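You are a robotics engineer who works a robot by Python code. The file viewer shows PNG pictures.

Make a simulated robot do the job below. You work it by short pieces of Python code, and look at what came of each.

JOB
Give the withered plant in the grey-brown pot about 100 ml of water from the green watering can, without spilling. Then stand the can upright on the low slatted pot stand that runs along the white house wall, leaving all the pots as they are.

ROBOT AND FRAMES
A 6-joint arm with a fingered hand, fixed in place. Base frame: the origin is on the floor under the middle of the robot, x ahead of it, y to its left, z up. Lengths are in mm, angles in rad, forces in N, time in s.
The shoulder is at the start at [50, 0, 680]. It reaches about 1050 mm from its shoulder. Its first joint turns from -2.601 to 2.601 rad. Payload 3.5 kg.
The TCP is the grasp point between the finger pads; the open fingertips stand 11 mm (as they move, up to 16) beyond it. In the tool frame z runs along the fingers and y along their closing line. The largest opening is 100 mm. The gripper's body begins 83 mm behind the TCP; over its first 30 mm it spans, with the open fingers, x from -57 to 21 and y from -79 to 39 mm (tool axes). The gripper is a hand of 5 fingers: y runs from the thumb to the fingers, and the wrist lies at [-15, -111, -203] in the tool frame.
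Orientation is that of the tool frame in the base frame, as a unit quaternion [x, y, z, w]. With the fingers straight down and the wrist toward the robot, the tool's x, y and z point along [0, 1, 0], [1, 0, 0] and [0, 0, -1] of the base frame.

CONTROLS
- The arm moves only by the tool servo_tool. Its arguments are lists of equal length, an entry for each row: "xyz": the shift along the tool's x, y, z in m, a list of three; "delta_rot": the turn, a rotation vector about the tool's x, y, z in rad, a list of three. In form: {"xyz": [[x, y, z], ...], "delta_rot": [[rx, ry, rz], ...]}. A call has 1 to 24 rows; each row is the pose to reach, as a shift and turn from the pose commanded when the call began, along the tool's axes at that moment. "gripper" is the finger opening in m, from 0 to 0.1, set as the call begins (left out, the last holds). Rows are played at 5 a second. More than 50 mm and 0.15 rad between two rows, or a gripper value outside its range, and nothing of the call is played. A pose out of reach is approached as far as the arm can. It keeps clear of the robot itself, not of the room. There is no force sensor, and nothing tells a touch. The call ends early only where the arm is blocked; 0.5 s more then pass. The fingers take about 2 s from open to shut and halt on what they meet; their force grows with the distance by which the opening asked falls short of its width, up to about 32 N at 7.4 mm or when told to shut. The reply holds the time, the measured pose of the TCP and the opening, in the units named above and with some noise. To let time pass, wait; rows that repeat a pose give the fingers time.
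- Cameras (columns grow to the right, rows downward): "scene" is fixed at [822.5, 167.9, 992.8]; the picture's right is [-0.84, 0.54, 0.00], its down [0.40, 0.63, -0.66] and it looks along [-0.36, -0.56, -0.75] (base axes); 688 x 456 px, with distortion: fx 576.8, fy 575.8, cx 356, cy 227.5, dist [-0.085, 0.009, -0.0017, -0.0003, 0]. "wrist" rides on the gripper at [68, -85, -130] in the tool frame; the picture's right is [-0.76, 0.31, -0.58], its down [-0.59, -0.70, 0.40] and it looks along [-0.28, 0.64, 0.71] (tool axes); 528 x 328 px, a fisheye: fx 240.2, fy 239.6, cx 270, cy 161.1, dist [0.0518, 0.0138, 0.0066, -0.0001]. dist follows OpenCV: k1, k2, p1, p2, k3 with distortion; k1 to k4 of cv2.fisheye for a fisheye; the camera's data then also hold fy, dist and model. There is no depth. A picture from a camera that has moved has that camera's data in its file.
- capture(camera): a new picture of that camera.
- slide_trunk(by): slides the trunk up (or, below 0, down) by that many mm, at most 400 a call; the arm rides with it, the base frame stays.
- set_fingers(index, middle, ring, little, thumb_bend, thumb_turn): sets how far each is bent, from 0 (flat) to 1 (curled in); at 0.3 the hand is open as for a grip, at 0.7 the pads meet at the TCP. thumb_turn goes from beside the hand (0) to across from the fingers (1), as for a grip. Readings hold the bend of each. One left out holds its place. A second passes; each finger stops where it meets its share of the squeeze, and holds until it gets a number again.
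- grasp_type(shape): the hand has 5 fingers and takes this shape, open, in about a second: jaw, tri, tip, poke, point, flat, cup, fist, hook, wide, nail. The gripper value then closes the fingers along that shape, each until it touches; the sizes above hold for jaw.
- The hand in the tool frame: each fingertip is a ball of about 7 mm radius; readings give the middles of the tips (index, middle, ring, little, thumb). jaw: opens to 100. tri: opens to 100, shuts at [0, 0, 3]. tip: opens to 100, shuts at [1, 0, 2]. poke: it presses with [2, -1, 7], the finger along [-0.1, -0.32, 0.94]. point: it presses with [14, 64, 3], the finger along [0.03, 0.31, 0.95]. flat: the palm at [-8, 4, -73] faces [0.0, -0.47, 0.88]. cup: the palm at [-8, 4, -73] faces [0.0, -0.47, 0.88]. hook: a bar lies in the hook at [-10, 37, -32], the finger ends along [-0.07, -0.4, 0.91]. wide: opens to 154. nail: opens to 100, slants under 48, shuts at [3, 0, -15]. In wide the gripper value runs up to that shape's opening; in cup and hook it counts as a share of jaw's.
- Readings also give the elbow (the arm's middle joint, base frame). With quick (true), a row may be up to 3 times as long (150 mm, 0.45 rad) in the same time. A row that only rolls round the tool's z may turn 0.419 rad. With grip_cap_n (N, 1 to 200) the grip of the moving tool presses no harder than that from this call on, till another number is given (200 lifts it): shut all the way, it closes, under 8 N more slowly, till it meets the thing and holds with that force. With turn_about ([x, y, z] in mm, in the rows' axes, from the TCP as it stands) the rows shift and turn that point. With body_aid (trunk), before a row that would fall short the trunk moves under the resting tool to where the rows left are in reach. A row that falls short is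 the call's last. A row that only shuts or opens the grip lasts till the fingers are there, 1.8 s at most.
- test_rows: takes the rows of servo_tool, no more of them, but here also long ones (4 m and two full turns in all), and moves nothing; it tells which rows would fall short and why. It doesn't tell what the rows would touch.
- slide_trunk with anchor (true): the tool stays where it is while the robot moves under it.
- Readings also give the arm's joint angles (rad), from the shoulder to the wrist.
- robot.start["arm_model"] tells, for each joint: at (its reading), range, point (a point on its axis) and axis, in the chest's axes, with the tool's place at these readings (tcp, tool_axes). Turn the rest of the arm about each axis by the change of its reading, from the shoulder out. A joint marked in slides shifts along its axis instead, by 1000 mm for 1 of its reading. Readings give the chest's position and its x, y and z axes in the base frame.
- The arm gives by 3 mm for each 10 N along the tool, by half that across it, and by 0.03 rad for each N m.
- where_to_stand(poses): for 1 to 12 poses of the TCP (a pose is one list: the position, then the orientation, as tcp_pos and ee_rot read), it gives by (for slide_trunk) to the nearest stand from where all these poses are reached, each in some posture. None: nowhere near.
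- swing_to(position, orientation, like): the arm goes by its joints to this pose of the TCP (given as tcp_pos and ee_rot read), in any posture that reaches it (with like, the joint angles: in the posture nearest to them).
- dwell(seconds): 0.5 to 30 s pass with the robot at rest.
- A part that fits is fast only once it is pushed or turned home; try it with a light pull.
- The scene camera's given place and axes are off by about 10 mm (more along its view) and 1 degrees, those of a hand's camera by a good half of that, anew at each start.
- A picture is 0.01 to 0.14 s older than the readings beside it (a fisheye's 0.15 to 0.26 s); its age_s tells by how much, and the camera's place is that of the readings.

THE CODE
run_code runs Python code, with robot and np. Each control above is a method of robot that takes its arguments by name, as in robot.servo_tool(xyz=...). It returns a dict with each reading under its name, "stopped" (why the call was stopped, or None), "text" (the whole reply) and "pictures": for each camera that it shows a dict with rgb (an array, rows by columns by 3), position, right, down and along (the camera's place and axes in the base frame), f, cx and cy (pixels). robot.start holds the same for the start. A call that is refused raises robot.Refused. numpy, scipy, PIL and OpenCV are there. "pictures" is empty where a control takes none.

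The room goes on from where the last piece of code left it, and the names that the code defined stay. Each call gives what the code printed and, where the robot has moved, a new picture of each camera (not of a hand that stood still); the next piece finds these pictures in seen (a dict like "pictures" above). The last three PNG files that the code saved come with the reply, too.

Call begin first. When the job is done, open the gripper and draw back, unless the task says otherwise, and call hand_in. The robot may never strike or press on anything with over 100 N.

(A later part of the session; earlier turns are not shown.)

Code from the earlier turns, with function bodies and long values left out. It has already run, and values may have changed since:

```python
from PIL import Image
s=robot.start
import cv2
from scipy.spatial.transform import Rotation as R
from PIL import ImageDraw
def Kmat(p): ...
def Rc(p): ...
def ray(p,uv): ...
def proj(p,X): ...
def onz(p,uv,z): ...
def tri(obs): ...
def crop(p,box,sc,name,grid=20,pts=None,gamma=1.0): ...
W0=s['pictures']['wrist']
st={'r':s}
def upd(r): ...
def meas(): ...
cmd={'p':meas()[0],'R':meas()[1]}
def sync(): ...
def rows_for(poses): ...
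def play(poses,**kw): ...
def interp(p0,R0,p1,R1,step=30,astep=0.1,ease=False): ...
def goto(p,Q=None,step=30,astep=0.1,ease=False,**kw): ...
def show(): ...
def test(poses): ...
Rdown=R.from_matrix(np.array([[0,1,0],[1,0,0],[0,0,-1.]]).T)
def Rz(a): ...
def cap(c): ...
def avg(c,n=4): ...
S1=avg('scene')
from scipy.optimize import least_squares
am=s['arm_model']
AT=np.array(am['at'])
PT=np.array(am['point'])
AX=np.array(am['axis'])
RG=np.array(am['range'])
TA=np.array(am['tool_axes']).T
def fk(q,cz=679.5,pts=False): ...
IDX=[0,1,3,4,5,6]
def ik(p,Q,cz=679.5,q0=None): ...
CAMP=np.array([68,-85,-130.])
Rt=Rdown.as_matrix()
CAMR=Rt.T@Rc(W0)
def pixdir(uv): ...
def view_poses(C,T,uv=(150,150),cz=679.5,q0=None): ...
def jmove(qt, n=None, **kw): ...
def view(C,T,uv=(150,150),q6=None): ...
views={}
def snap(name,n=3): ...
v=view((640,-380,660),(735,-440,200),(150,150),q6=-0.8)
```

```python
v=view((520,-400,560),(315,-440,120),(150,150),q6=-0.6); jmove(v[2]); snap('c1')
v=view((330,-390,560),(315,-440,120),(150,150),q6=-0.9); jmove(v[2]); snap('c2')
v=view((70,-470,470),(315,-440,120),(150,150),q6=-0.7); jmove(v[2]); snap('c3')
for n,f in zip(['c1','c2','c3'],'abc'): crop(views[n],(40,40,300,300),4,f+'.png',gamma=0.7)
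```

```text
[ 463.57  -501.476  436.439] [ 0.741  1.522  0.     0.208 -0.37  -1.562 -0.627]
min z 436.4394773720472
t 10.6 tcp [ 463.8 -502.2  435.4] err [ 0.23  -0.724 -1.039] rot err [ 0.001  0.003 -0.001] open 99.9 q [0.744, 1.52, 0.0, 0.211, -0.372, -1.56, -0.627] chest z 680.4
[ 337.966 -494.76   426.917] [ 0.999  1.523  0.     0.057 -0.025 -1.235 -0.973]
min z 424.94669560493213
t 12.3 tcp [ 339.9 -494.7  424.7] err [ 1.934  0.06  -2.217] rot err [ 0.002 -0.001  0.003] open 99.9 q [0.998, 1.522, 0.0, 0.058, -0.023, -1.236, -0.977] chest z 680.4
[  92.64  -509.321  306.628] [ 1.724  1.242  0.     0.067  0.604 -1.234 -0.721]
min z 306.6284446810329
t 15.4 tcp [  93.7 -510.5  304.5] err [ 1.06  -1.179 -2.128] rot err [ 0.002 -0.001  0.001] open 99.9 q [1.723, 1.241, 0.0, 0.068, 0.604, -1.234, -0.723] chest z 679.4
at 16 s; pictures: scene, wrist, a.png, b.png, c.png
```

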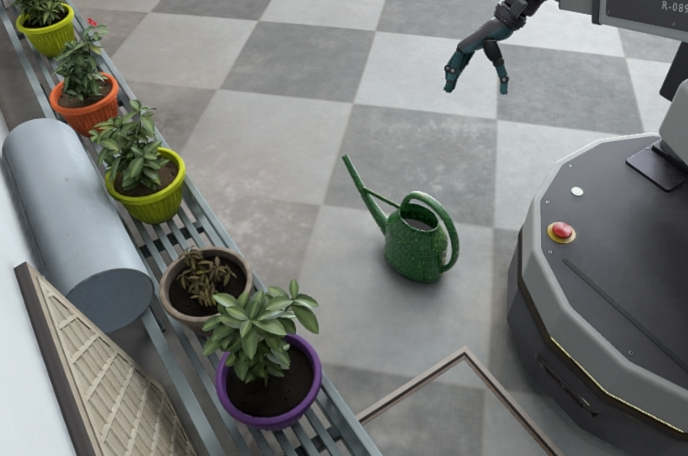

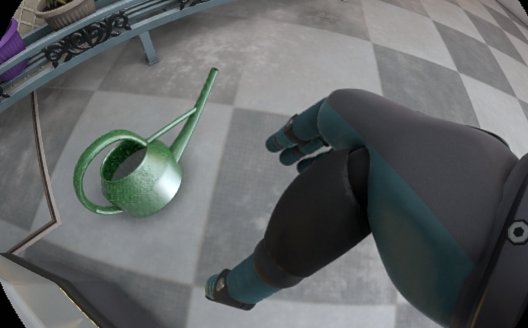

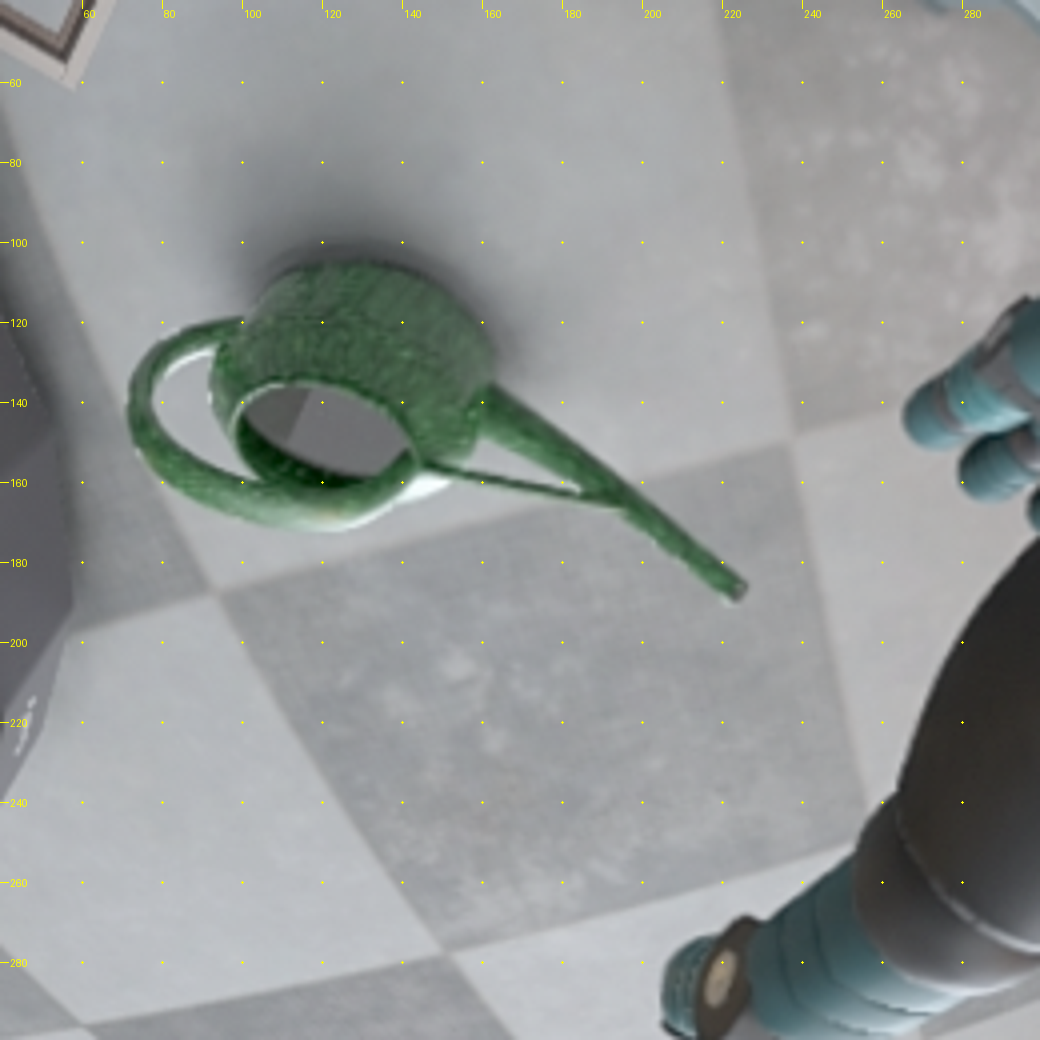

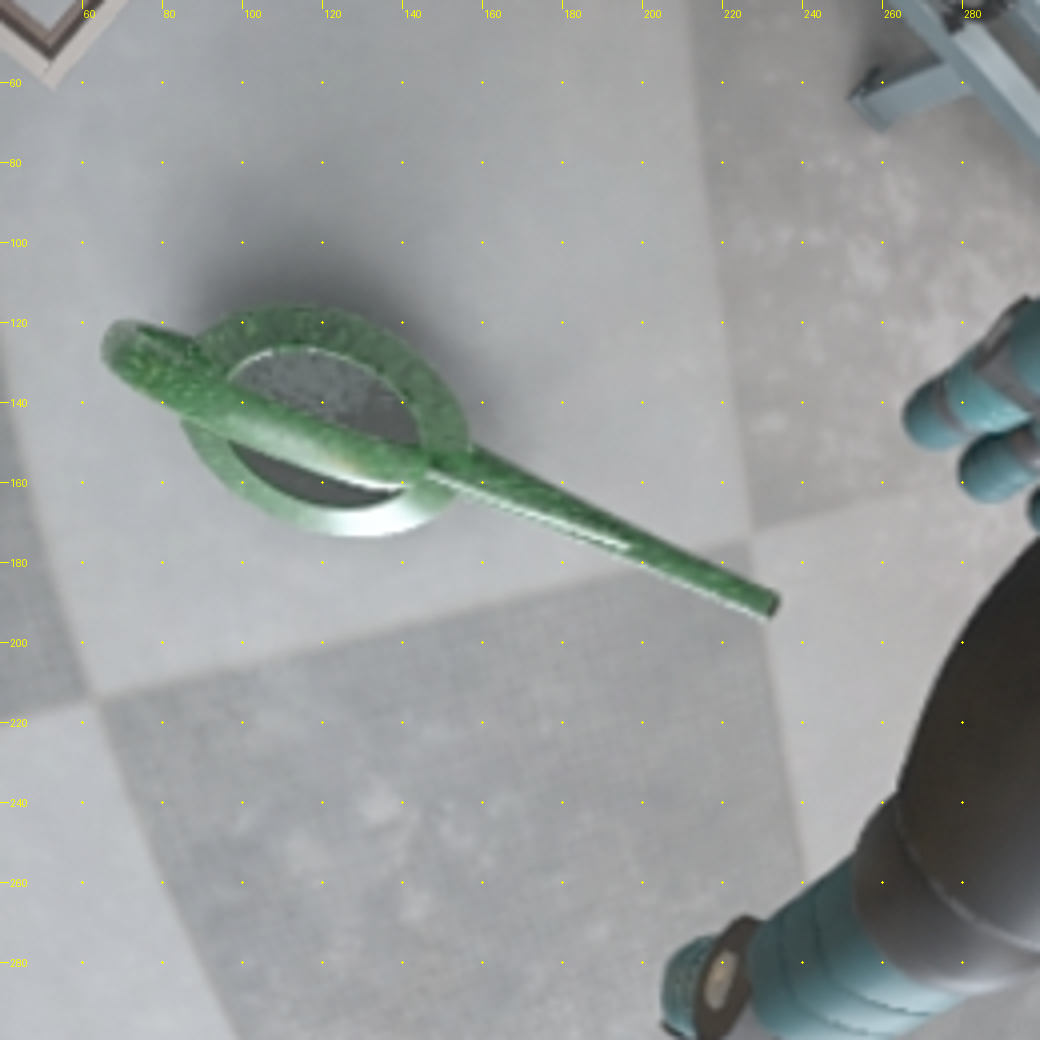

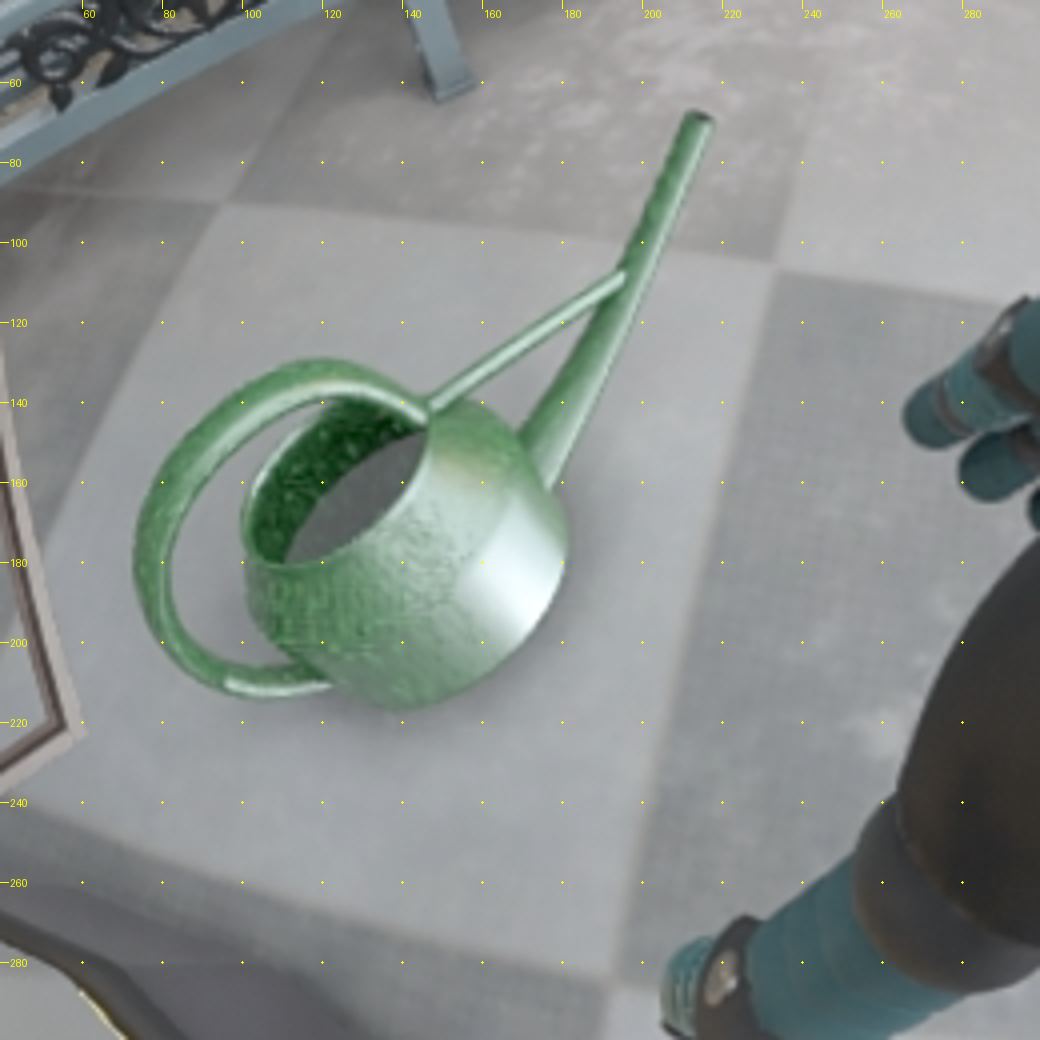

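```python
c1,c2,c3=views['c1'],views['c2'],views['c3']
for nm,o in dict(tip=[(343.7,155),(224,187),(232.5,190.5),(214,68.5)],j1=[(362,188),(194,164.5),(196.5,176),(195,108)],j2=[(399,207),(145,155.5),(147,157.5),(147,141.5)],A=[(322,204),(237,149.5),(227.5,172),(233,105.5)],B=[(496,228),(93,187),(63.5,214),(192,284)]).items():
    print(nm,tri(list(zip([c1,c2,c3],o[1:]))),tri(list(zip([S1,c1,c2,c3],o))))
for C in [(70,-520,260),(90,-520,220)]:
  for cz in (679.5,520):
    print(C,cz)
    for p,Q,q in view_poses(C,(315,-450,100),(140,170),cz):
        print('  ',p.round(),q,Q.apply([0,0,1]))
```

```text
33]
   [ 238. -497.  258.] [ 1.584  1.294  0.     0.11   1.131 -1.889 -2.909] [ 0.791 -0.162 -0.59 ]
   [ 239. -514.  253.] [ 1.586  1.288  0.     0.124  1.171 -1.848 -2.712] [ 0.746 -0.142 -0.651]
   [ 239. -530.  245.] [ 1.591  1.278  0.     0.137  1.2   -1.802 -2.523] [ 0.701 -0.108 -0.705]
   [ 236. -545.  234.] [ 1.599  1.266  0.     0.149  1.219 -1.753 -2.34 ] [ 0.657 -0.062 -0.751]
   [ 231. -557.  221.] [ 1.608  1.251  0.     0.159  1.227 -1.701 -2.163] [ 0.618 -0.004 -0.786]
   [ 224. -566.  207.] [ 1.619  1.235  0.     0.166  1.225 -1.649 -1.99 ] [ 0.584  0.062 -0.81 ]
   [ 216. -572.  192.] [ 1.632  1.218  0.     0.172  1.213 -1.598 -1.819] [ 0.556  0.134 -0.82 ]
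   [ 207. -575.  177.] [ 1.646  1.2    0.     0.175  1.193 -1.549 -1.648] [ 0.536  0.21  -0.818]
   [ 197. -574.  162.] [ 1.66   1.182  0.     0.175  1.164 -1.503 -1.477] [ 0.525  0.285 -0.802]
   [ 186. -570.  147.] [ 1.675  1.165  0.     0.173  1.126 -1.463 -1.304] [ 0.523  0.358 -0.774]
   [ 176. -563.  135.] [ 1.69   1.149  0.     0.168  1.082 -1.428 -1.128] [ 0.529  0.425 -0.734]
   [ 166. -552.  124.] [ 1.704  1.134  0.     0.161  1.032 -1.4   -0.948] [ 0.545  0.484 -0.685]
   [ 156. -539.  115.] [ 1.717  1.121  0.     0.152  0.976 -1.38  -0.764] [ 0.568  0.532 -0.628]
   [ 148. -523.  110.] [ 1.729  1.11   0.     0.14   0.918 -1.37  -0.577] [ 0.599  0.567 -0.565]
   [ 142. -507.  107.] [ 1.739  1.103  0.     0.128  0.858 -1.37  -0.385] [ 0.636  0.588 -0.5  ]
   [ 137. -489.  107.] [ 1.746  1.098  0.     0.114  0.799 -1.38  -0.19 ] [ 0.677  0.595 -0.434]
   [ 134. -471.  111.] [ 1.75   1.097  0.     0.099  0.744 -1.401  0.008] [ 0.721  0.586 -0.37 ]
   [ 134. -454.  117.] [ 1.751  1.1    0.     0.085  0.694 -1.434  0.209] [ 0.766  0.562 -0.311]
   [ 135. -439.  126.] [ 1.747  1.108  0.     0.071  0.653 -1.476  0.413] [ 0.811  0.524 -0.259]
   [ 138. -425.  137.] [ 1.74   1.119  0.     0.058  0.623 -1.528  0.619] [ 0.853  0.474 -0.216]
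   [ 144. -413.  151.] [ 1.729  1.134  0.     0.047  0.605 -1.587  0.827] [ 0.891  0.414 -0.185]
   [ 151. -405.  165.] [ 1.715  1.152  0.     0.038  0.601 -1.65   1.04 ] [ 0.924  0.346 -0.165]
   [ 159. -400.  180.] [ 1.699  1.173  0.     0.033  0.611 -1.715  1.256] [ 0.949  0.272 -0.158]
   [ 169. -398.  196.] [ 1.68   1.195  0.     0.03   0.636 -1.779  1.478] [ 0.967  0.196 -0.165]
   [ 179. -400.  211.] [ 1.662  1.218  0.     0.03   0.676 -1.837  1.704] [ 0.975  0.121 -0.184]
(90, -520, 220) 679.5
   [ 205. -399.  191.] [ 1.627  0.913  0.     0.134  0.734 -1.675  1.608] [ 0.988  0.109 -0.113]
   [ 215. -406.  205.] [ 1.611  0.933  0.     0.136  0.778 -1.728  1.827] [ 0.987  0.041 -0.152]
   [ 224. -416.  217.] [ 1.596  0.951  0.     0.141  0.832 -1.771  2.048] [ 0.979 -0.018 -0.203]
   [ 233. -429.  226.] [ 1.584  0.968  0.     0.149  0.894 -1.804  2.271] [ 0.963 -0.067 -0.261]
   [ 259. -512.  227.] [ 1.563  1.002  0.     0.214  1.192 -1.777 -2.947] [ 0.797 -0.105 -0.596]
   [ 259. -528.  218.] [ 1.567  0.998  0.     0.228  1.232 -1.741 -2.752] [ 0.756 -0.069 -0.652]
   [ 258. -542.  206.] [ 1.573  0.991  0.     0.241  1.262 -1.698 -2.564] [ 0.716 -0.021 -0.698]
   [ 254. -554.  193.] [ 1.58   0.981  0.     0.253  1.282 -1.65  -2.381] [ 0.678  0.038 -0.734]
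   [ 249. -562.  178.] [ 1.59   0.969  0.     0.263  1.292 -1.6   -2.202] [ 0.645  0.105 -0.757]
   [ 242. -568.  162.] [ 1.601  0.955  0.     0.271  1.291 -1.549 -2.026] [ 0.618  0.178 -0.766]
   [ 234. -570.  145.] [ 1.613  0.94   0.     0.276  1.28  -1.497 -1.851] [ 0.597  0.253 -0.762]
   [ 225. -569.  130.] [ 1.626  0.924  0.     0.279  1.26  -1.447 -1.676] [ 0.583  0.328 -0.743]
   [ 216. -564.  115.] [ 1.64   0.908  0.     0.28   1.231 -1.401 -1.5  ] [ 0.578  0.399 -0.712]
   [ 206. -556.  102.] [ 1.653  0.892  0.     0.277  1.194 -1.358 -1.321] [ 0.58   0.464 -0.669]
   [ 197. -545.   90.] [ 1.666  0.877  0.     0.272  1.149 -1.322 -1.138] [ 0.591  0.521 -0.616]
   [ 188. -531.   82.] [ 1.679  0.863  0.     0.265  1.097 -1.292 -0.951] [ 0.609  0.566 -0.555]
   [ 180. -516.   76.] [ 1.69   0.851  0.     0.256  1.04  -1.27  -0.759] [ 0.635  0.598 -0.489]
   [ 174. -499.   74.] [ 1.699  0.84   0.     0.244  0.979 -1.259 -0.563] [ 0.666  0.617 -0.42 ]
   [ 169. -481.   75.] [ 1.706  0.832  0.     0.231  0.918 -1.257 -0.363] [ 0.702  0.62  -0.35 ]
   [ 165. -464.   79.] [ 1.71   0.827  0.     0.217  0.858 -1.266 -0.159] [ 0.741  0.609 -0.284]
   [ 164. -447.   86.] [ 1.711  0.825  0.     0.203  0.803 -1.287  0.046] [ 0.782  0.583 -0.223]
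   [ 164. -432.   96.] [ 1.709  0.827  0.     0.188  0.756 -1.318  0.253] [ 0.822  0.543 -0.169]
   [ 167. -419.  108.] [ 1.703  0.832  0.     0.174  0.717 -1.36   0.461] [ 0.862  0.492 -0.125]
   [ 171. -408.  122.] [ 1.694  0.84   0.     0.162  0.691 -1.41   0.67 ] [ 0.898  0.43  -0.093]
   [ 177. -400.  137.] [ 1.681  0.852  0.     0.151  0.677 -1.467  0.879] [ 0.929  0.361 -0.074]
   [ 184. -395.  153.] [ 1.666  0.868  0.     0.142  0.677 -1.528  1.09 ] [ 0.955  0.288 -0.069]
   [ 192. -394.  170.] [ 1.65   0.885  0.     0.137  0.691 -1.59   1.303] [ 0.974  0.212 -0.078]
   [ 201. -397.  185.] [ 1.634  0.905  0.     0.134  0.719 -1.651  1.518] [ 0.985  0.138 -0.1  ]
(90, -520, 220) 520
   [ 205. -399.  191.] [ 1.627  1.153  0.     0.051  0.766 -1.851  1.774] [ 0.988  0.109 -0.113]
   [ 215. -406.  205.] [ 1.611  1.174  0.     0.056  0.821 -1.896  2.005] [ 0.987  0.041 -0.152]
   [ 224. -416.  217.] [ 1.596  1.192  0.     0.064  0.885 -1.93   2.238] [ 0.979 -0.018 -0.203]
   [ 233. -429.  226.] [ 1.584  1.208  0.     0.074  0.954 -1.949  2.471] [ 0.963 -0.067 -0.261]
   [ 257. -495.  233.] [ 1.562  1.225  0.     0.129  1.202 -1.892 -2.936] [ 0.837 -0.126 -0.532]
   [ 259. -512.  227.] [ 1.563  1.219  0.     0.143  1.243 -1.853 -2.737] [ 0.797 -0.105 -0.596]
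   [ 259. -528.  218.] [ 1.567  1.21   0.     0.156  1.274 -1.807 -2.547] [ 0.756 -0.069 -0.652]
   [ 258. -542.  206.] [ 1.573  1.198  0.     0.168  1.294 -1.758 -2.363] [ 0.716 -0.021 -0.698]
   [ 254. -554.  193.] [ 1.581  1.183  0.     0.178  1.303 -1.706 -2.185] [ 0.678  0.038 -0.734]
   [ 249. -562.  178.] [ 1.59   1.167  0.     0.186  1.302 -1.654 -2.011] [ 0.645  0.105 -0.757]
   [ 242. -568.  162.] [ 1.601  1.15   0.     0.191  1.292 -1.603 -1.839] [ 0.618  0.178 -0.766]
   [ 234. -570.  145.] [ 1.613  1.132  0.     0.195  1.272 -1.553 -1.668] [ 0.597  0.253 -0.762]
   [ 225. -569.  130.] [ 1.626  1.114  0.     0.195  1.243 -1.507 -1.496] [ 0.583  0.328 -0.743]
   [ 216. -564.  115.] [ 1.64   1.096  0.     0.193  1.207 -1.466 -1.322] [ 0.578  0.399 -0.712]
   [ 206. -556.  102.] [ 1.653  1.079  0.     0.189  1.163 -1.43  -1.146] [ 0.58   0.464 -0.669]
   [ 197. -545.   90.] [ 1.666  1.064  0.     0.182  1.113 -1.401 -0.966] [ 0.591  0.521 -0.616]
   [ 188. -531.   82.] [ 1.679  1.05   0.     0.173  1.057 -1.381 -0.782] [ 0.609  0.566 -0.555]
   [ 180. -516.   76.] [ 1.69   1.039  0.     0.162  0.998 -1.369 -0.594] [ 0.635  0.598 -0.489]
   [ 174. -499.   74.] [ 1.699  1.03   0.     0.149  0.938 -1.368 -0.402] [ 0.666  0.617 -0.42 ]
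   [ 169. -481.   75.] [ 1.706  1.025  0.     0.135  0.879 -1.377 -0.207] [ 0.702  0.62  -0.35 ]
   [ 165. -464.   79.] [ 1.71   1.024  0.     0.121  0.823 -1.398 -0.009] [ 0.741  0.609 -0.284]
   [ 164. -447.   86.] [ 1.711  1.026  0.     0.106  0.772 -1.429  0.192] [ 0.782  0.583 -0.223]
   [ 164. -432.   96.] [ 1.709  1.033  0.     0.092  0.731 -1.471  0.395] [ 0.822  0.543 -0.169]
   [ 167. -419.  108.] [ 1.703  1.044  0.     0.08   0.699 -1.521  0.6  ] [ 0.862  0.492 -0.125]
   [ 171. -408.  122.] [ 1.694  1.059  0.     0.068  0.68  -1.579  0.808] [ 0.898  0.43  -0.093]
   [ 177. -400.  137.] [ 1.681  1.077  0.     0.059  0.675 -1.642  1.019] [ 0.929  0.361 -0.074]
   [ 184. -395.  153.] [ 1.667  1.098  0.     0.053  0.684 -1.707  1.235] [ 0.955  0.288 -0.069]
   [ 192. -394.  170.] [ 1.65   1.12   0.     0.05   0.708 -1.77   1.455] [ 0.974  0.212 -0.078]
   [ 201. -397.  185.] [ 1.634  1.143  0.     0.05   0.746 -1.829  1.679] [ 0.985  0.138 -0.1  ]
at 16 s; pictures: none, as the robot has not moved
```

```python
for nm,o in dict(tip=[(343.7,155),(224,187),(232.5,190.5),(214,68.5)],j1=[(362,188),(194,164.5),(196.5,176),(195,108)],j2=[(399,207),(145,155.5),(147,157.5),(147,141.5)],A=[(322,204),(237,149.5),(227.5,172),(233,105.5)],B=[(496,228),(93,187),(63.5,214),(192,284)]).items():
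    print(nm,tri(list(zip([c1,c2,c3],o[1:]))),tri(list(zip([S1,c1,c2,c3],o))))
v=view((60,-520,260),(315,-450,100),(140,170),q6=-0.9); jmove(v[2]); snap('c4')
crop(views['c4'],(0,0,300,328),3.5,'a.png',gamma=0.8)
```

```text
tip (array([ 341.645, -588.09 ,  189.65 ]), [[0.3, 2.1], [2.4, -1.4], [-1.4, 3.0]]) (array([ 346.651, -593.546,  191.764]), [[8.9, 5.1], [4.3, 1.8], [6.8, -2.0], [-0.1, -1.0]])
j1 (array([ 329.901, -536.139,  132.671]), [[1.2, 3.2], [2.0, -2.7], [-1.6, 3.3]]) (array([ 334.767, -540.819,  135.958]), [[8.9, 4.1], [4.6, 3.0], [5.9, -3.2], [-0.9, -0.9]])
j2 (array([ 308.746, -440.06 ,  146.009]), [[0.7, 2.4], [1.7, -2.6], [-0.8, 2.3]]) (array([ 312.625, -444.31 ,  152.542]), [[7.9, 3.8], [3.2, 3.3], [5.4, -2.6], [-0.8, -2.8]])
A (array([ 373.635, -637.305,   23.156]), [[0.3, 0.8], [1.6, -0.1], [-1.3, 1.8]]) (array([ 378.638, -643.187,   22.657]), [[7.9, 3.6], [3.2, 0.2], [4.4, -0.6], [-0.3, -0.6]])
B (array([  97.215, -366.009,   18.367]), [[0.8, 1.1], [1.4, -1.4], [-1.2, 2.2]]) (array([ 103.261, -370.561,   33.996]), [[3.1, 3.0], [1.3, 3.5], [2.8, -0.2], [-3.0, -1.5]])
[ 148.008 -538.012  116.197] [ 1.736  0.916  0.     0.236  1.024 -1.284 -0.93 ]
min z 116.19726352525333
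t 17.6 tcp [ 146.5 -536.8  114.7] err [-1.508  1.212 -1.497] rot err [ 0.    -0.002 -0.001] open 99.9 q [1.738, 0.915, 0.0, 0.237, 1.025, -1.283, -0.935] chest z 679.4
at 18 s; pictures: scene, wrist, a.png
```

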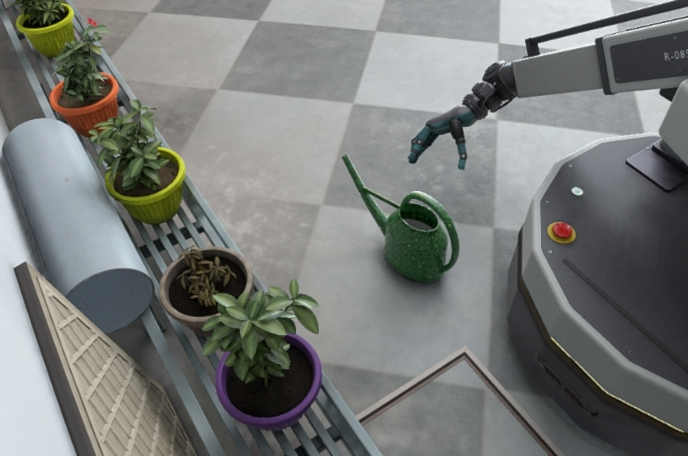

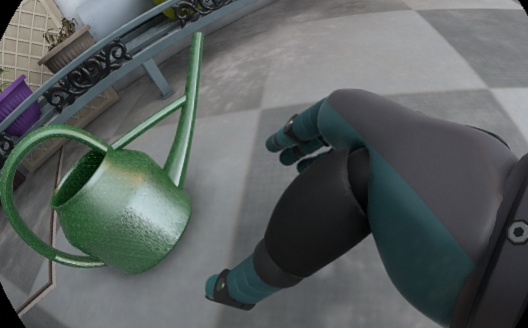

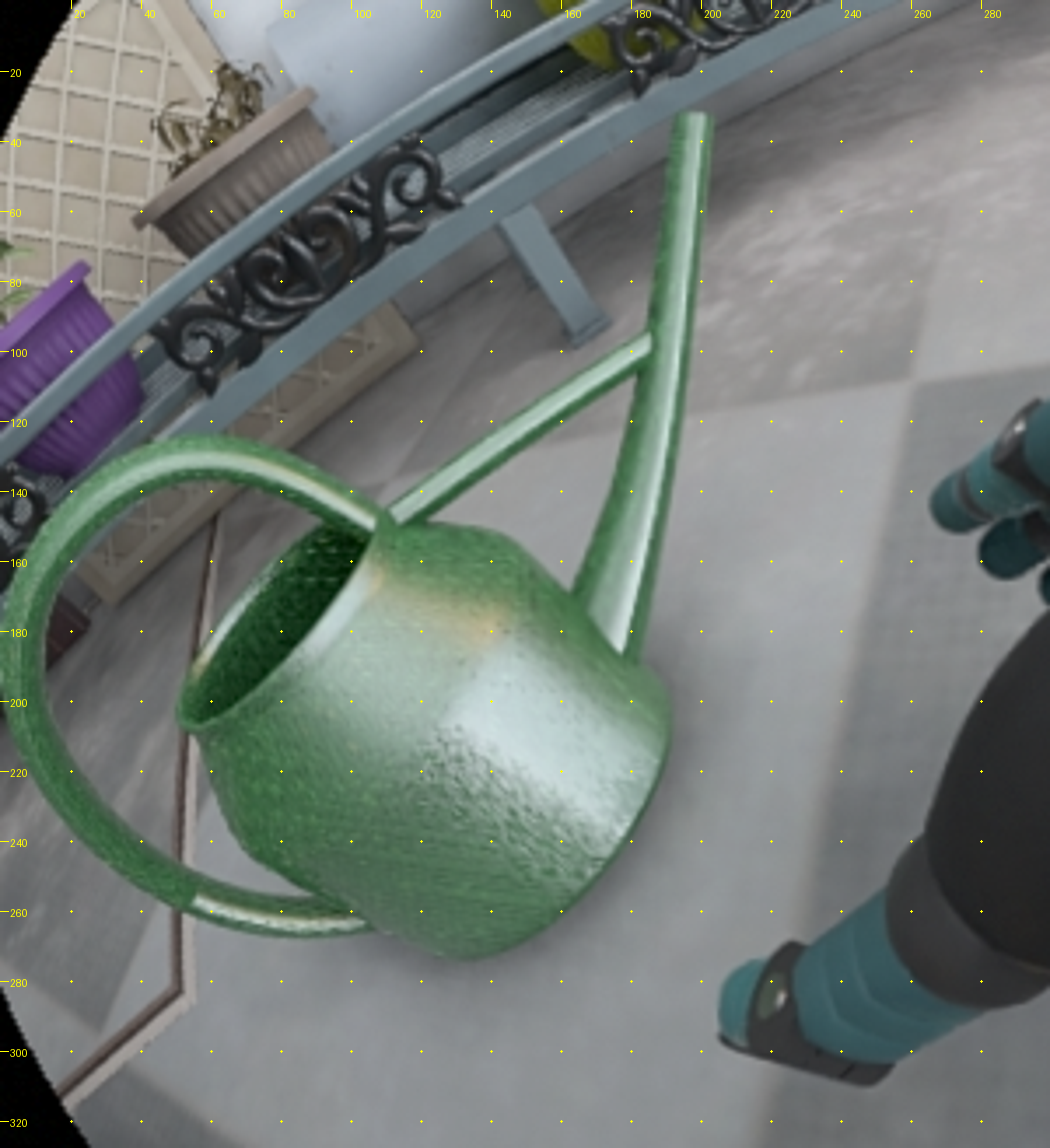

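```python
goto([130,-530,330],step=35)
v=view((230,-430,480),(315,-470,100),(150,160),q6=-2.4); jmove(v[2]); snap('c5')
v=view((480,-470,480),(315,-470,100),(150,160),q6=0.9); jmove(v[2]); snap('c6')
S2=avg('scene',2); S2r=st['r']
for n,f in zip(['c5','c6'],'abc'): crop(views[n],(0,0,320,328),3.3,f+'.png',gamma=0.8)
```

```text
t 20.0 tcp [ 128.5 -528.4  327.4] err [-1.5  1.6 -2.6] rot err [-0.002 -0.    -0.002] open 99.9 q [1.772, 1.192, 0.0, 0.126, 0.96, -1.457, -0.714] chest z 679.4
[ 345.979 -456.728  359.238] [ 1.088  1.376  0.     0.028  0.397 -1.251 -2.402]
min z 322.26436850560816
t 24.5 tcp [ 345.6 -456.2  357.6] err [-0.379  0.528 -1.638] rot err [-0.003  0.003  0.002] open 99.9 q [1.087, 1.374, 0.0, 0.028, 0.393, -1.25, -2.405] chest z 679.4
[ 341.896 -474.277  381.725] [ 0.86   1.423  0.     0.136 -0.541 -1.652  0.88 ]
min z 350.25299922626203
t 30.9 tcp [ 343.9 -474.4  379.8] err [ 2.004 -0.123 -1.925] rot err [-0.003 -0.003  0.001] open 99.9 q [0.859, 1.421, 0.0, 0.136, -0.543, -1.648, 0.881] chest z 679.4
at 31 s; pictures: scene, wrist, a.png, b.png
```

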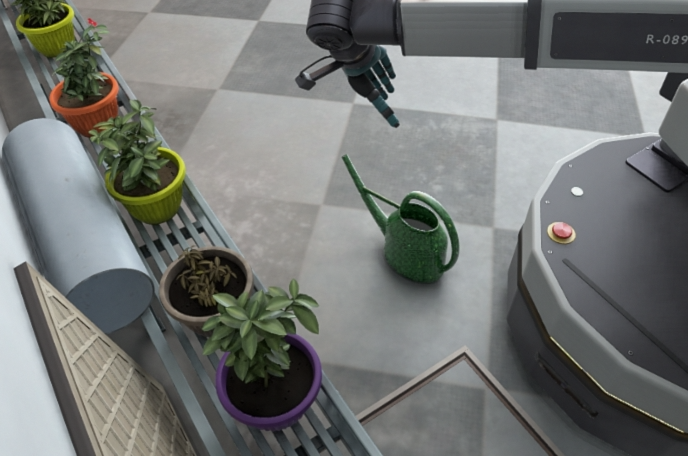

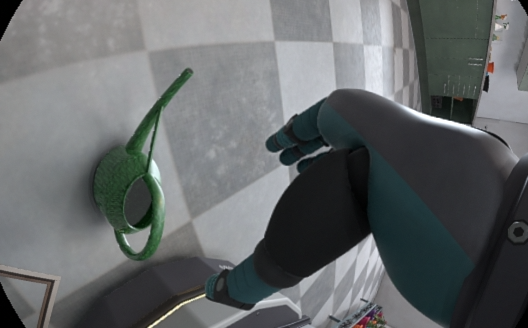

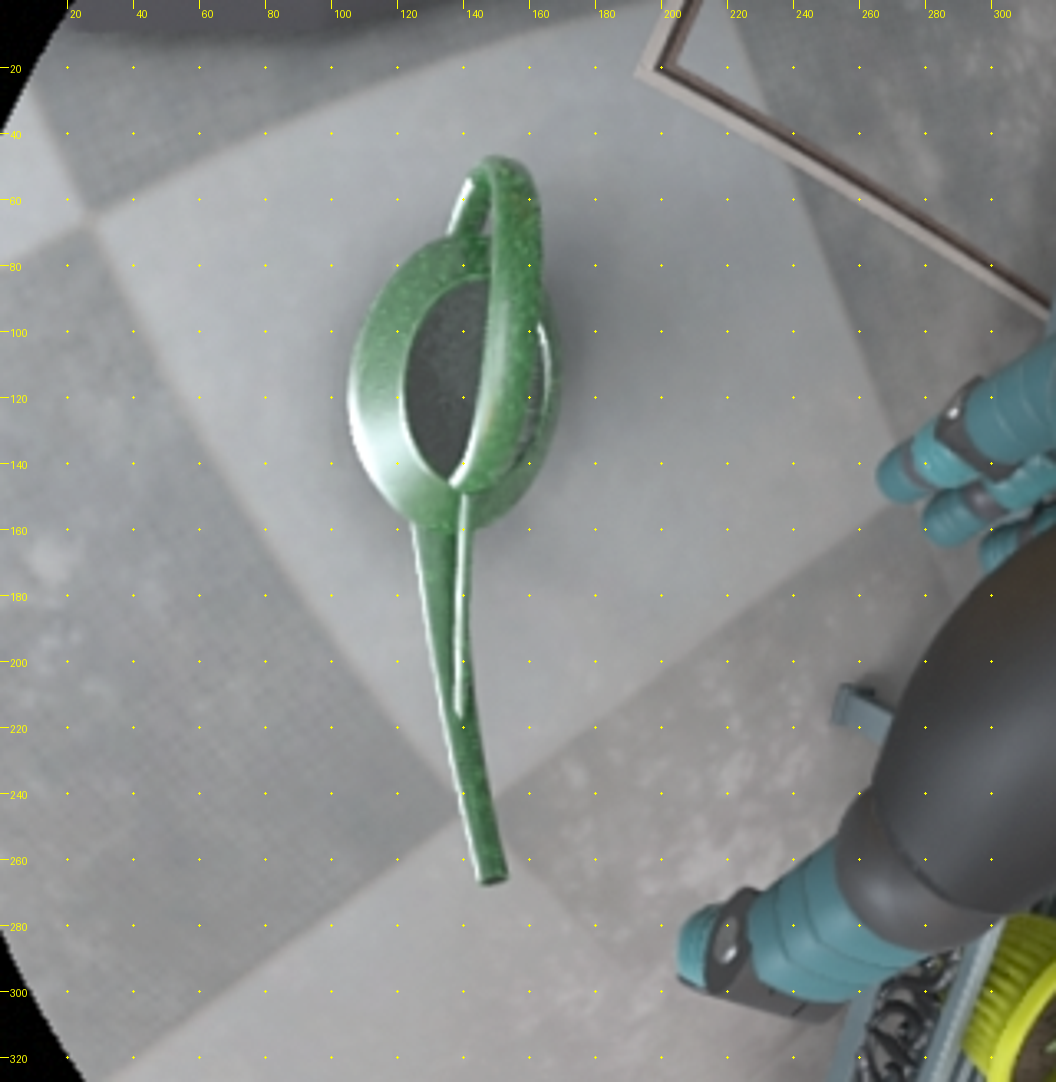

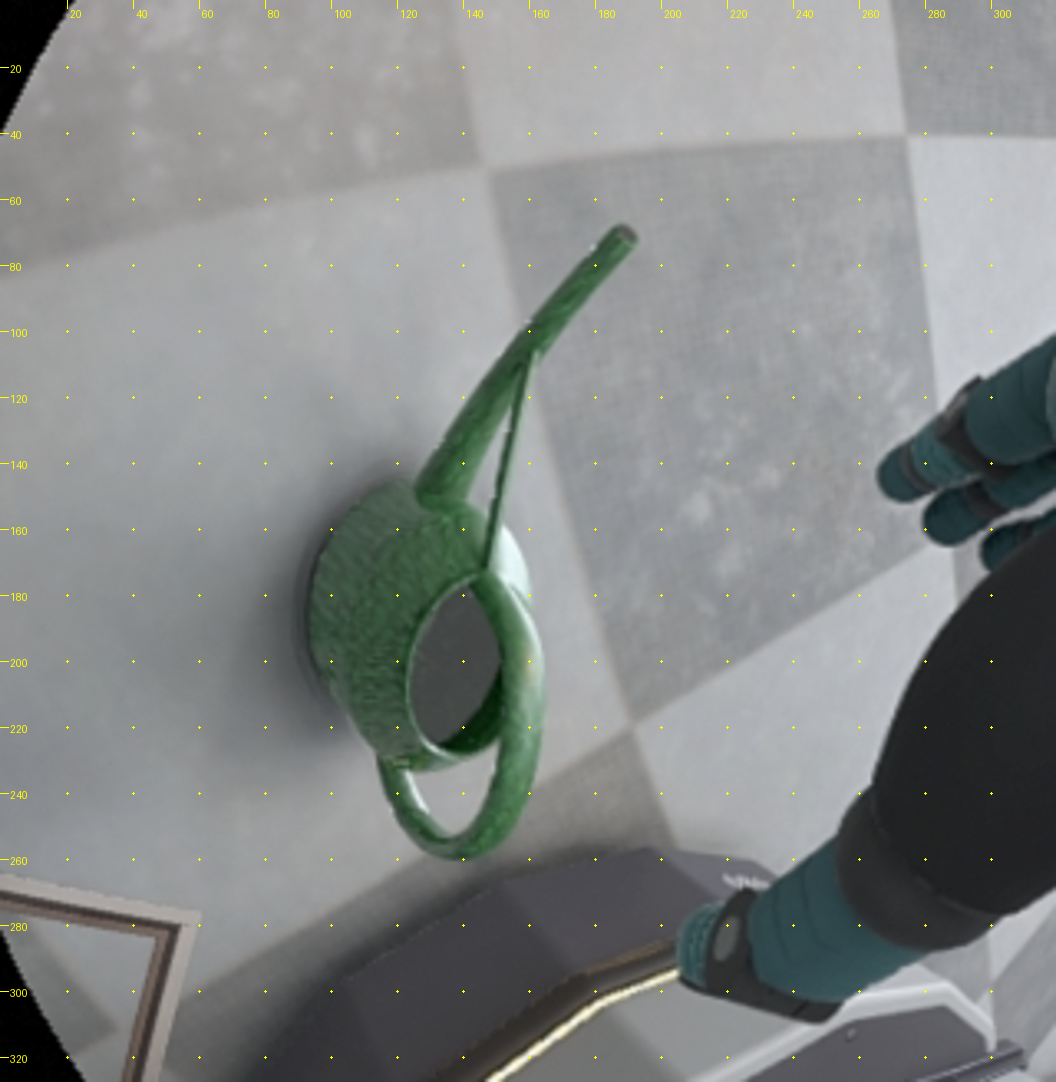

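```python
views['S']=S1
obs={
'tip':dict(S=(343.7,155),c1=(224,187),c2=(232.5,190.5),c3=(214,68.5),c4=(198,32),c5=(149,265.5),c6=(189,70.5)),
'A':dict(S=(322,204),c1=(237,149.5),c2=(227.5,172),c3=(233,105.5),c4=(261,108.5),c6=(147,51),pot1=(99,305)),
'B':dict(S=(496,228),c1=(93,187),c2=(63.5,214),c3=(192,284),c5=(26.5,66),c6=(191.5,219)),
'C':dict(S=(354,103),c6=(274,40.5)),
'D':dict(S=(497,120),c1=(151,277)),
'F':dict(S=(465.5,346),c1=(57.5,61.5),c2=(52.5,62),c3=(61,223),c4=(54,286),c5=(192,22),c6=(60,276),st1=(35,301)),
'E':dict(c3=(94,90),pot1=(87,153)),
'j2':dict(S=(399,207),c1=(145,155.5),c2=(147,157.5),c3=(147,141.5),c4=(112,147),c5=(140,149),c6=(146.5,172)),
'panel':dict(S=(15,269),pot1=(286,40),st1=(348,292.5)),
}
del obs['panel']
floor=['A','B','C','D','E']
def toolpose(p):
    Rm=Rc(p)@CAMR.T; return p['position']-Rm@CAMP,Rm
def corr(p,x):
    q=dict(p); M=Rc(p)
    q['position']=p['position']+M@x[:3]; M2=M@R.from_rotvec(x[3:6]).as_matrix()
    q['right'],q['down'],q['along']=M2.T; return q
names=list(obs)
X0=np.array([tri([(views[v],uv) for v,uv in obs[n].items()])[0] for n in names])
Wt=dict(W0); Wt['position']=CAMP; Wt['right'],Wt['down'],Wt['along']=CAMR.T
def tipw(p,t): a,M=toolpose(p); return a+M@np.array(t)
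sobs=[(tipw(W0,[-.3,-57.7,3.2]),(355.5,327)),(tipw(views['c3'],[-.3,-57.7,3.2]),(504,91)),(tipw(views['c4'],[-.3,-57.7,3.2]),(461,165.5)),(tipw(views['c6'],[-.3,-57.7,3.2]),(395,123))]
def res(x,v=False):
    xw,xs=x[:6],x[6:12]; X=x[12:].reshape(-1,3); r=[]
    cams={k:corr(p,xs if k=='S' else xw) for k,p in views.items()}
    for n,P in zip(names,X):
        for k,uv in obs[n].items():
            e=proj(cams[k],P)-uv; r+=list(e/0.7)
            if v: print(n,k,e.round(1),end='; ')
        if n in floor: r.append(P[2]/1)
        if v: print('\n',n,P)
    for t,uv in [([6.3,55.5,-.4],(273,143)),([-10.8,56.9,3.9],(287,156.5))]:
        e=proj(corr(Wt,xw),t)-uv; r+=list(e/2)
        if v: print('ft',e)
    for P,uv in sobs:
        e=proj(cams['S'],P)-uv; r+=list(e/1.5)
        if v: print('sft',e)
    r+=list(xw[:3]/5)+list(xw[3:]/0.01)+list(xs[:3]/10)+list(xs[3:]/0.017)
    return np.array(r)
o=least_squares(res,np.r_[np.zeros(12),X0.ravel()],loss='soft_l1',x_scale=np.r_[[1,1,1,.002,.002,.002]*2,np.ones(X0.size)])
res(o.x,True); XW,XS=o.x[:6],o.x[6:12]; print(XW,XS)
def C(p): return corr(p,XW if p['model']=='fisheye' else XS)
```

```text
tip S [0.4 0.3]; tip c1 [0.5 0.3]; tip c2 [-0.1  0.4]; tip c3 [ 1.4 -0.3]; tip c4 [-0.4  0.1]; tip c5 [ 0.1 -0.1]; tip c6 [-0.5 -0. ]; 
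 tip [ 342.822 -609.764  175.974]
A S [-0.1  0.2]; A c1 [ 0.2 -0.5]; A c2 [-0.8  1.5]; A c3 [1.1 0.5]; A c4 [-0.5 -0.2]; A c6 [-0.8  0.1]; A pot1 [0.6 0.6]; 
 A [ 374.93  -662.121    0.212]
B S [-2.3 -0. ]; B c1 [0.2 0. ]; B c2 [-0.4  0.1]; B c3 [0.6 0.3]; B c5 [0.1 0. ]; B c6 [-1.3  0.8]; 
 B [  89.269 -381.106    0.211]
C S [-0.2 -0.2]; C c6 [-0.1  0.3]; 
 C [  95.09  -948.689   -0.024]
D S [ 0.3 -0. ]; D c1 [ 0.4 -0.3]; 
 D [-189.113 -667.349    0.094]
F S [-0.2 -0.3]; F c1 [-0.2 -0.1]; F c2 [-0.5 -0.4]; F c3 [ 0.3 -0.3]; F c4 [ 1.4 -1.3]; F c5 [-0.5 -0.1]; F c6 [0.  0.6]; F st1 [-0.9 -0.2]; 
 F [ 343.161 -185.115    2.104]
E c3 [ 1.7 -0.5]; E pot1 [-0.8 -0.5]; 
 E [ 657.94  -374.863    0.   ]
j2 S [1.4 0.2]; j2 c1 [-0.1  0.8]; j2 c2 [-1.3 -0.6]; j2 c3 [ 0.5 -1. ]; j2 c4 [ 0.5 -0. ]; j2 c5 [ 1.1 -0. ]; j2 c6 [ 0.2 -0. ]; 
 j2 [ 307.722 -455.683  132.641]
ft [-0.344  0.271]
ft [-1.561  0.484]
sft [-0.321  0.124]
sft [ 0.189 -0.436]
sft [0.492 0.789]
sft [-0.877 -1.601]
[12.346  4.131  7.718  0.001  0.005 -0.003] [-5.147  2.987  9.172 -0.006  0.012  0.018]
at 31 s; pictures: none, as the robot has not moved
```

```python
V={k:C(p) for k,p in views.items()}
TIP=np.array([342.8,-609.8,176.0]); J2=np.array([307.7,-455.7,132.6])
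U=(TIP-J2)*[1,1,0];U/=np.linalg.norm(U); Z=np.array([0,0,1.]); L=np.cross(Z,U)
O=J2*[1,1,0]-U*43
def rect(p,O,A,B,ar,br,sc=3,name=None,grid=20,gamma=0.8):
    a=np.arange(ar[0],ar[1],1/sc); b=np.arange(br[1],br[0],-1/sc)
    aa,bb=np.meshgrid(a,b); X=O+aa[...,None]*A+bb[...,None]*B
    uv=proj(p,X.reshape(-1,3)).reshape(*aa.shape,2).astype(np.float32)
    im=cv2.remap((255*(p['rgb']/255.)**gamma).astype(np.uint8),uv[...,0],uv[...,1],cv2.INTER_CUBIC)
    im=Image.fromarray(im); d=ImageDraw.Draw(im)
    if grid:
        for x in range(int(np.ceil(ar[0]/grid))*grid,int(ar[1]),grid):
            Xp=(x-ar[0])*sc; d.text((Xp+1,1),str(x),fill='red')
            for y in range(int(np.ceil(br[0]/grid))*grid,int(br[1]),grid):
                Yp=(br[1]-y)*sc; d.ellipse([Xp-1,Yp-1,Xp+1,Yp+1],fill='red')
        for y in range(int(np.ceil(br[0]/grid))*grid,int(br[1]),grid): d.text((1,(br[1]-y)*sc-5),str(y),fill='red')
    if name: im.save(name)
    return im
rect(V['c4'],O,U,Z,(-130,230),(-20,220),3.5,'a.png')
rect(V['c3'],O,U,Z,(-130,230),(-20,220),3.5,'b.png')
rect(V['c2'],O+Z*132,U,L,(-130,230),(-90,90),3.5,'c.png')
print(O,U)
```

```text
[ 298.15  -413.774    0.   ] [ 0.222 -0.975  0.   ]
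at 31 s; pictures: a.png, b.png, c.png
```

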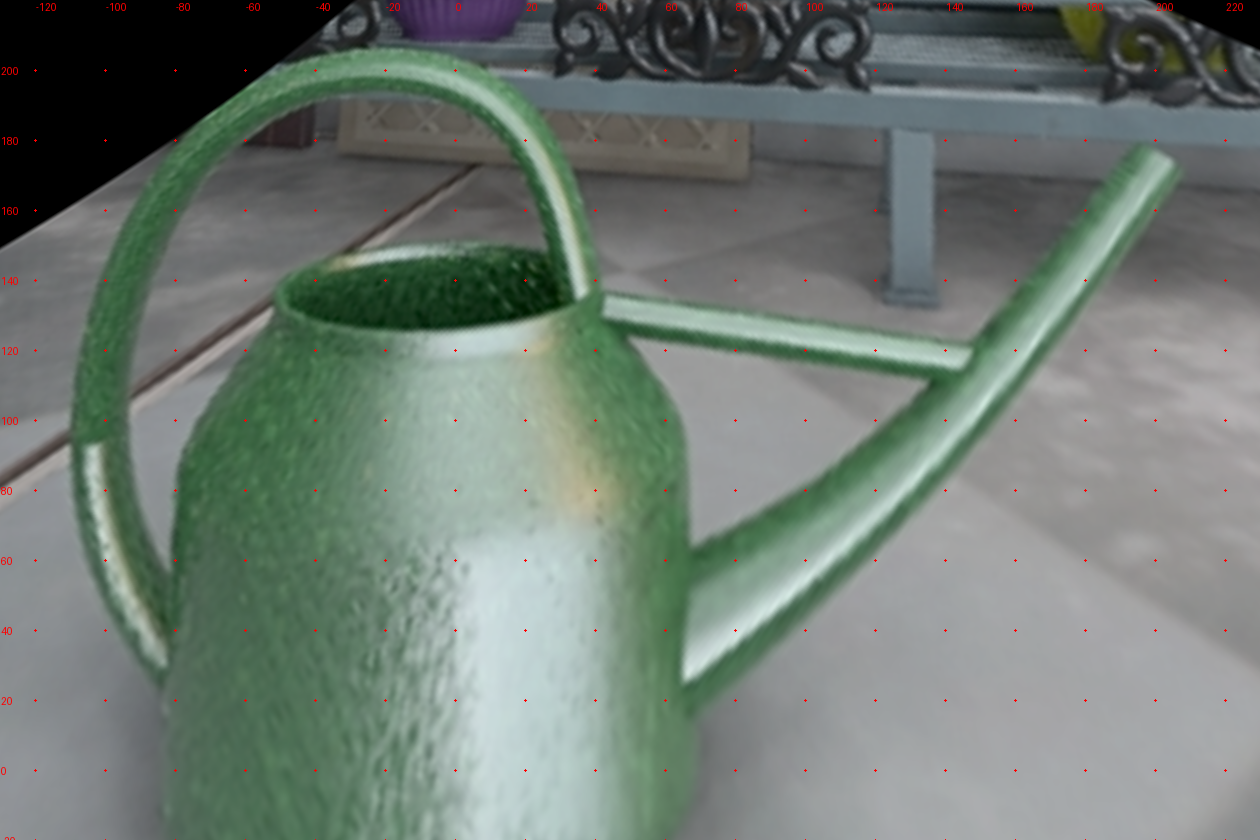

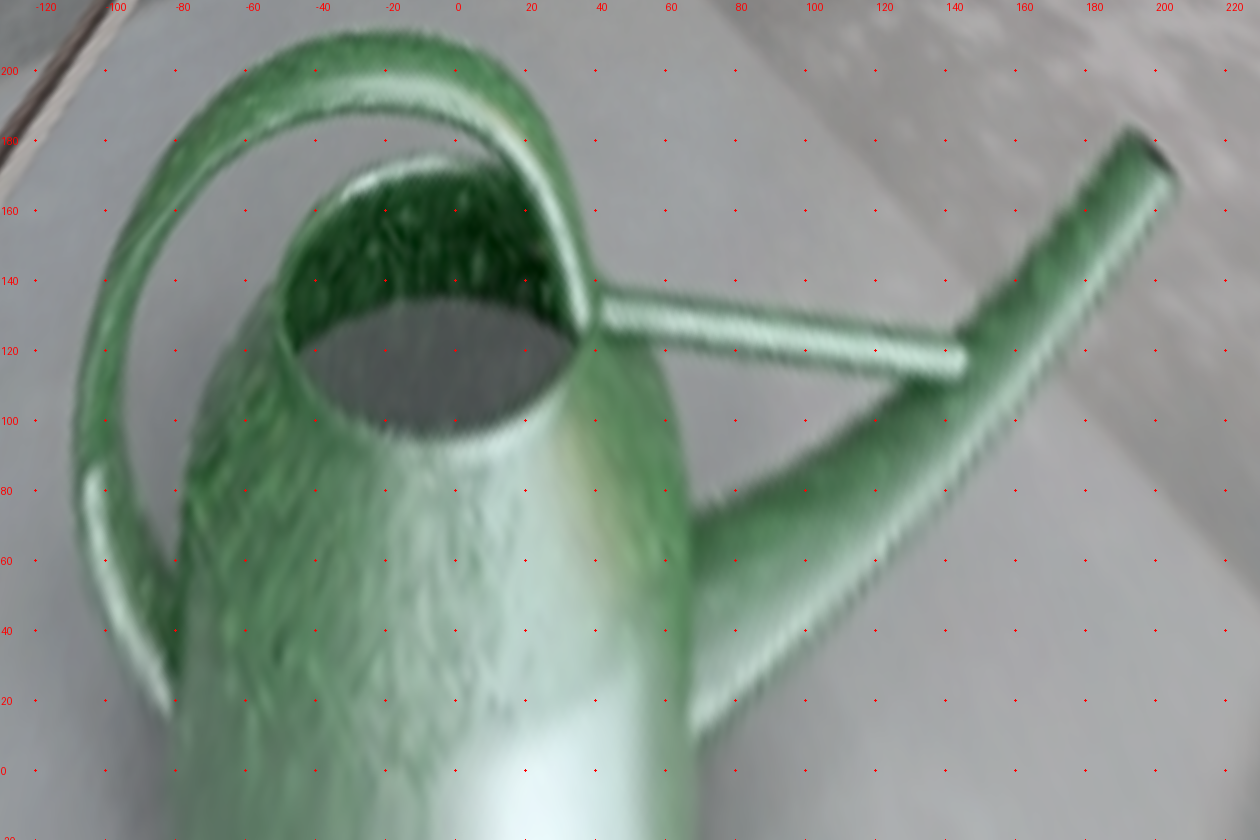

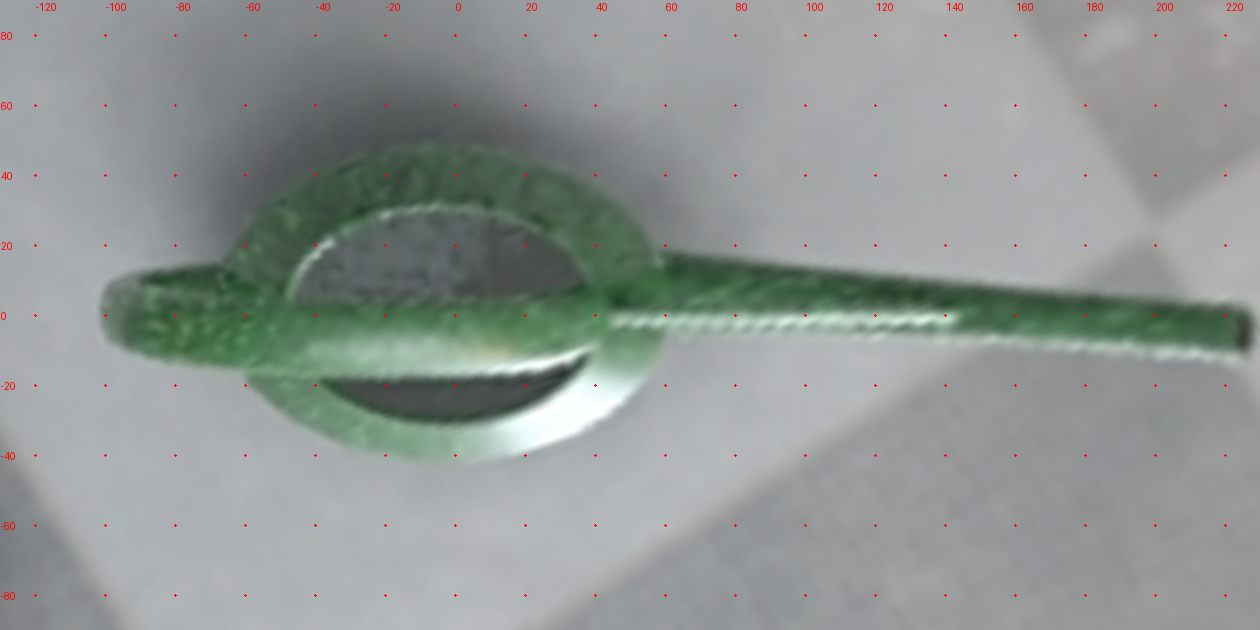

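```python
def greenmask(p):
    r=p['rgb'].astype(float); return (r[...,1]-(r[...,0]+r[...,2])/2)/(r.sum(2)/3+20)
O=J2*[1,1,0]-U*49
def ell(a,b,z,u0=0,n=72):
    t=np.linspace(0,2*np.pi,n,endpoint=False); return np.c_[u0+a*np.cos(t),b*np.sin(t),np.full(n,z)]
def c2w(P,O_=None,M=None):
    return (O if O_ is None else O_)+np.array(P)@(np.array([U,L,Z]) if M is None else M.T)
def overlay(p,curves,box,sc,name=None,gamma=0.7):
    x0,y0,x1,y1=box
    im=Image.fromarray((255*(p['rgb']/255.)**gamma).astype(np.uint8)).crop(box).resize((int((x1-x0)*sc),int((y1-y0)*sc)),Image.BICUBIC); d=ImageDraw.Draw(im)
    for X,col in curves:
        for q in proj(p,X).reshape(-1,2):
            a,b=(q[0]-x0+.5)*sc,(q[1]-y0+.5)*sc; d.ellipse([a-1,b-1,a+1,b+1],fill=col)
    if name: im.save(name)
    return im
def tile(ims,name,cols=2):
    w=max(i.width for i in ims);h=max(i.height for i in ims); rows=(len(ims)+cols-1)//cols
    T=Image.new('RGB',(w*cols,h*rows))
    for k,i in enumerate(ims): T.paste(i,(k%cols*w,k//cols*h))
    T.save(name)
cur=[(c2w(ell(73,51,0)),'red'),(c2w(ell(70,49,92)),'yellow'),(c2w(ell(46,32,134)),'magenta'),(c2w(ell(68,47,75)),'cyan')]
tile([overlay(V['c1'],cur,(70,90,180,190),6),overlay(V['c2'],cur,(70,95,180,195),6),overlay(V['c3'],cur,(85,125,195,225),6),overlay(V['c4'],cur,(35,120,205,280),3.75)],'a.png')
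tile([overlay(V['c5'],cur,(85,65,195,165),6),overlay(V['c6'],cur,(75,140,185,240),6),overlay(V['S'],cur,(365,190,475,290),6)],'b.png')
```

```text
at 31 s; pictures: a.png, b.png
```

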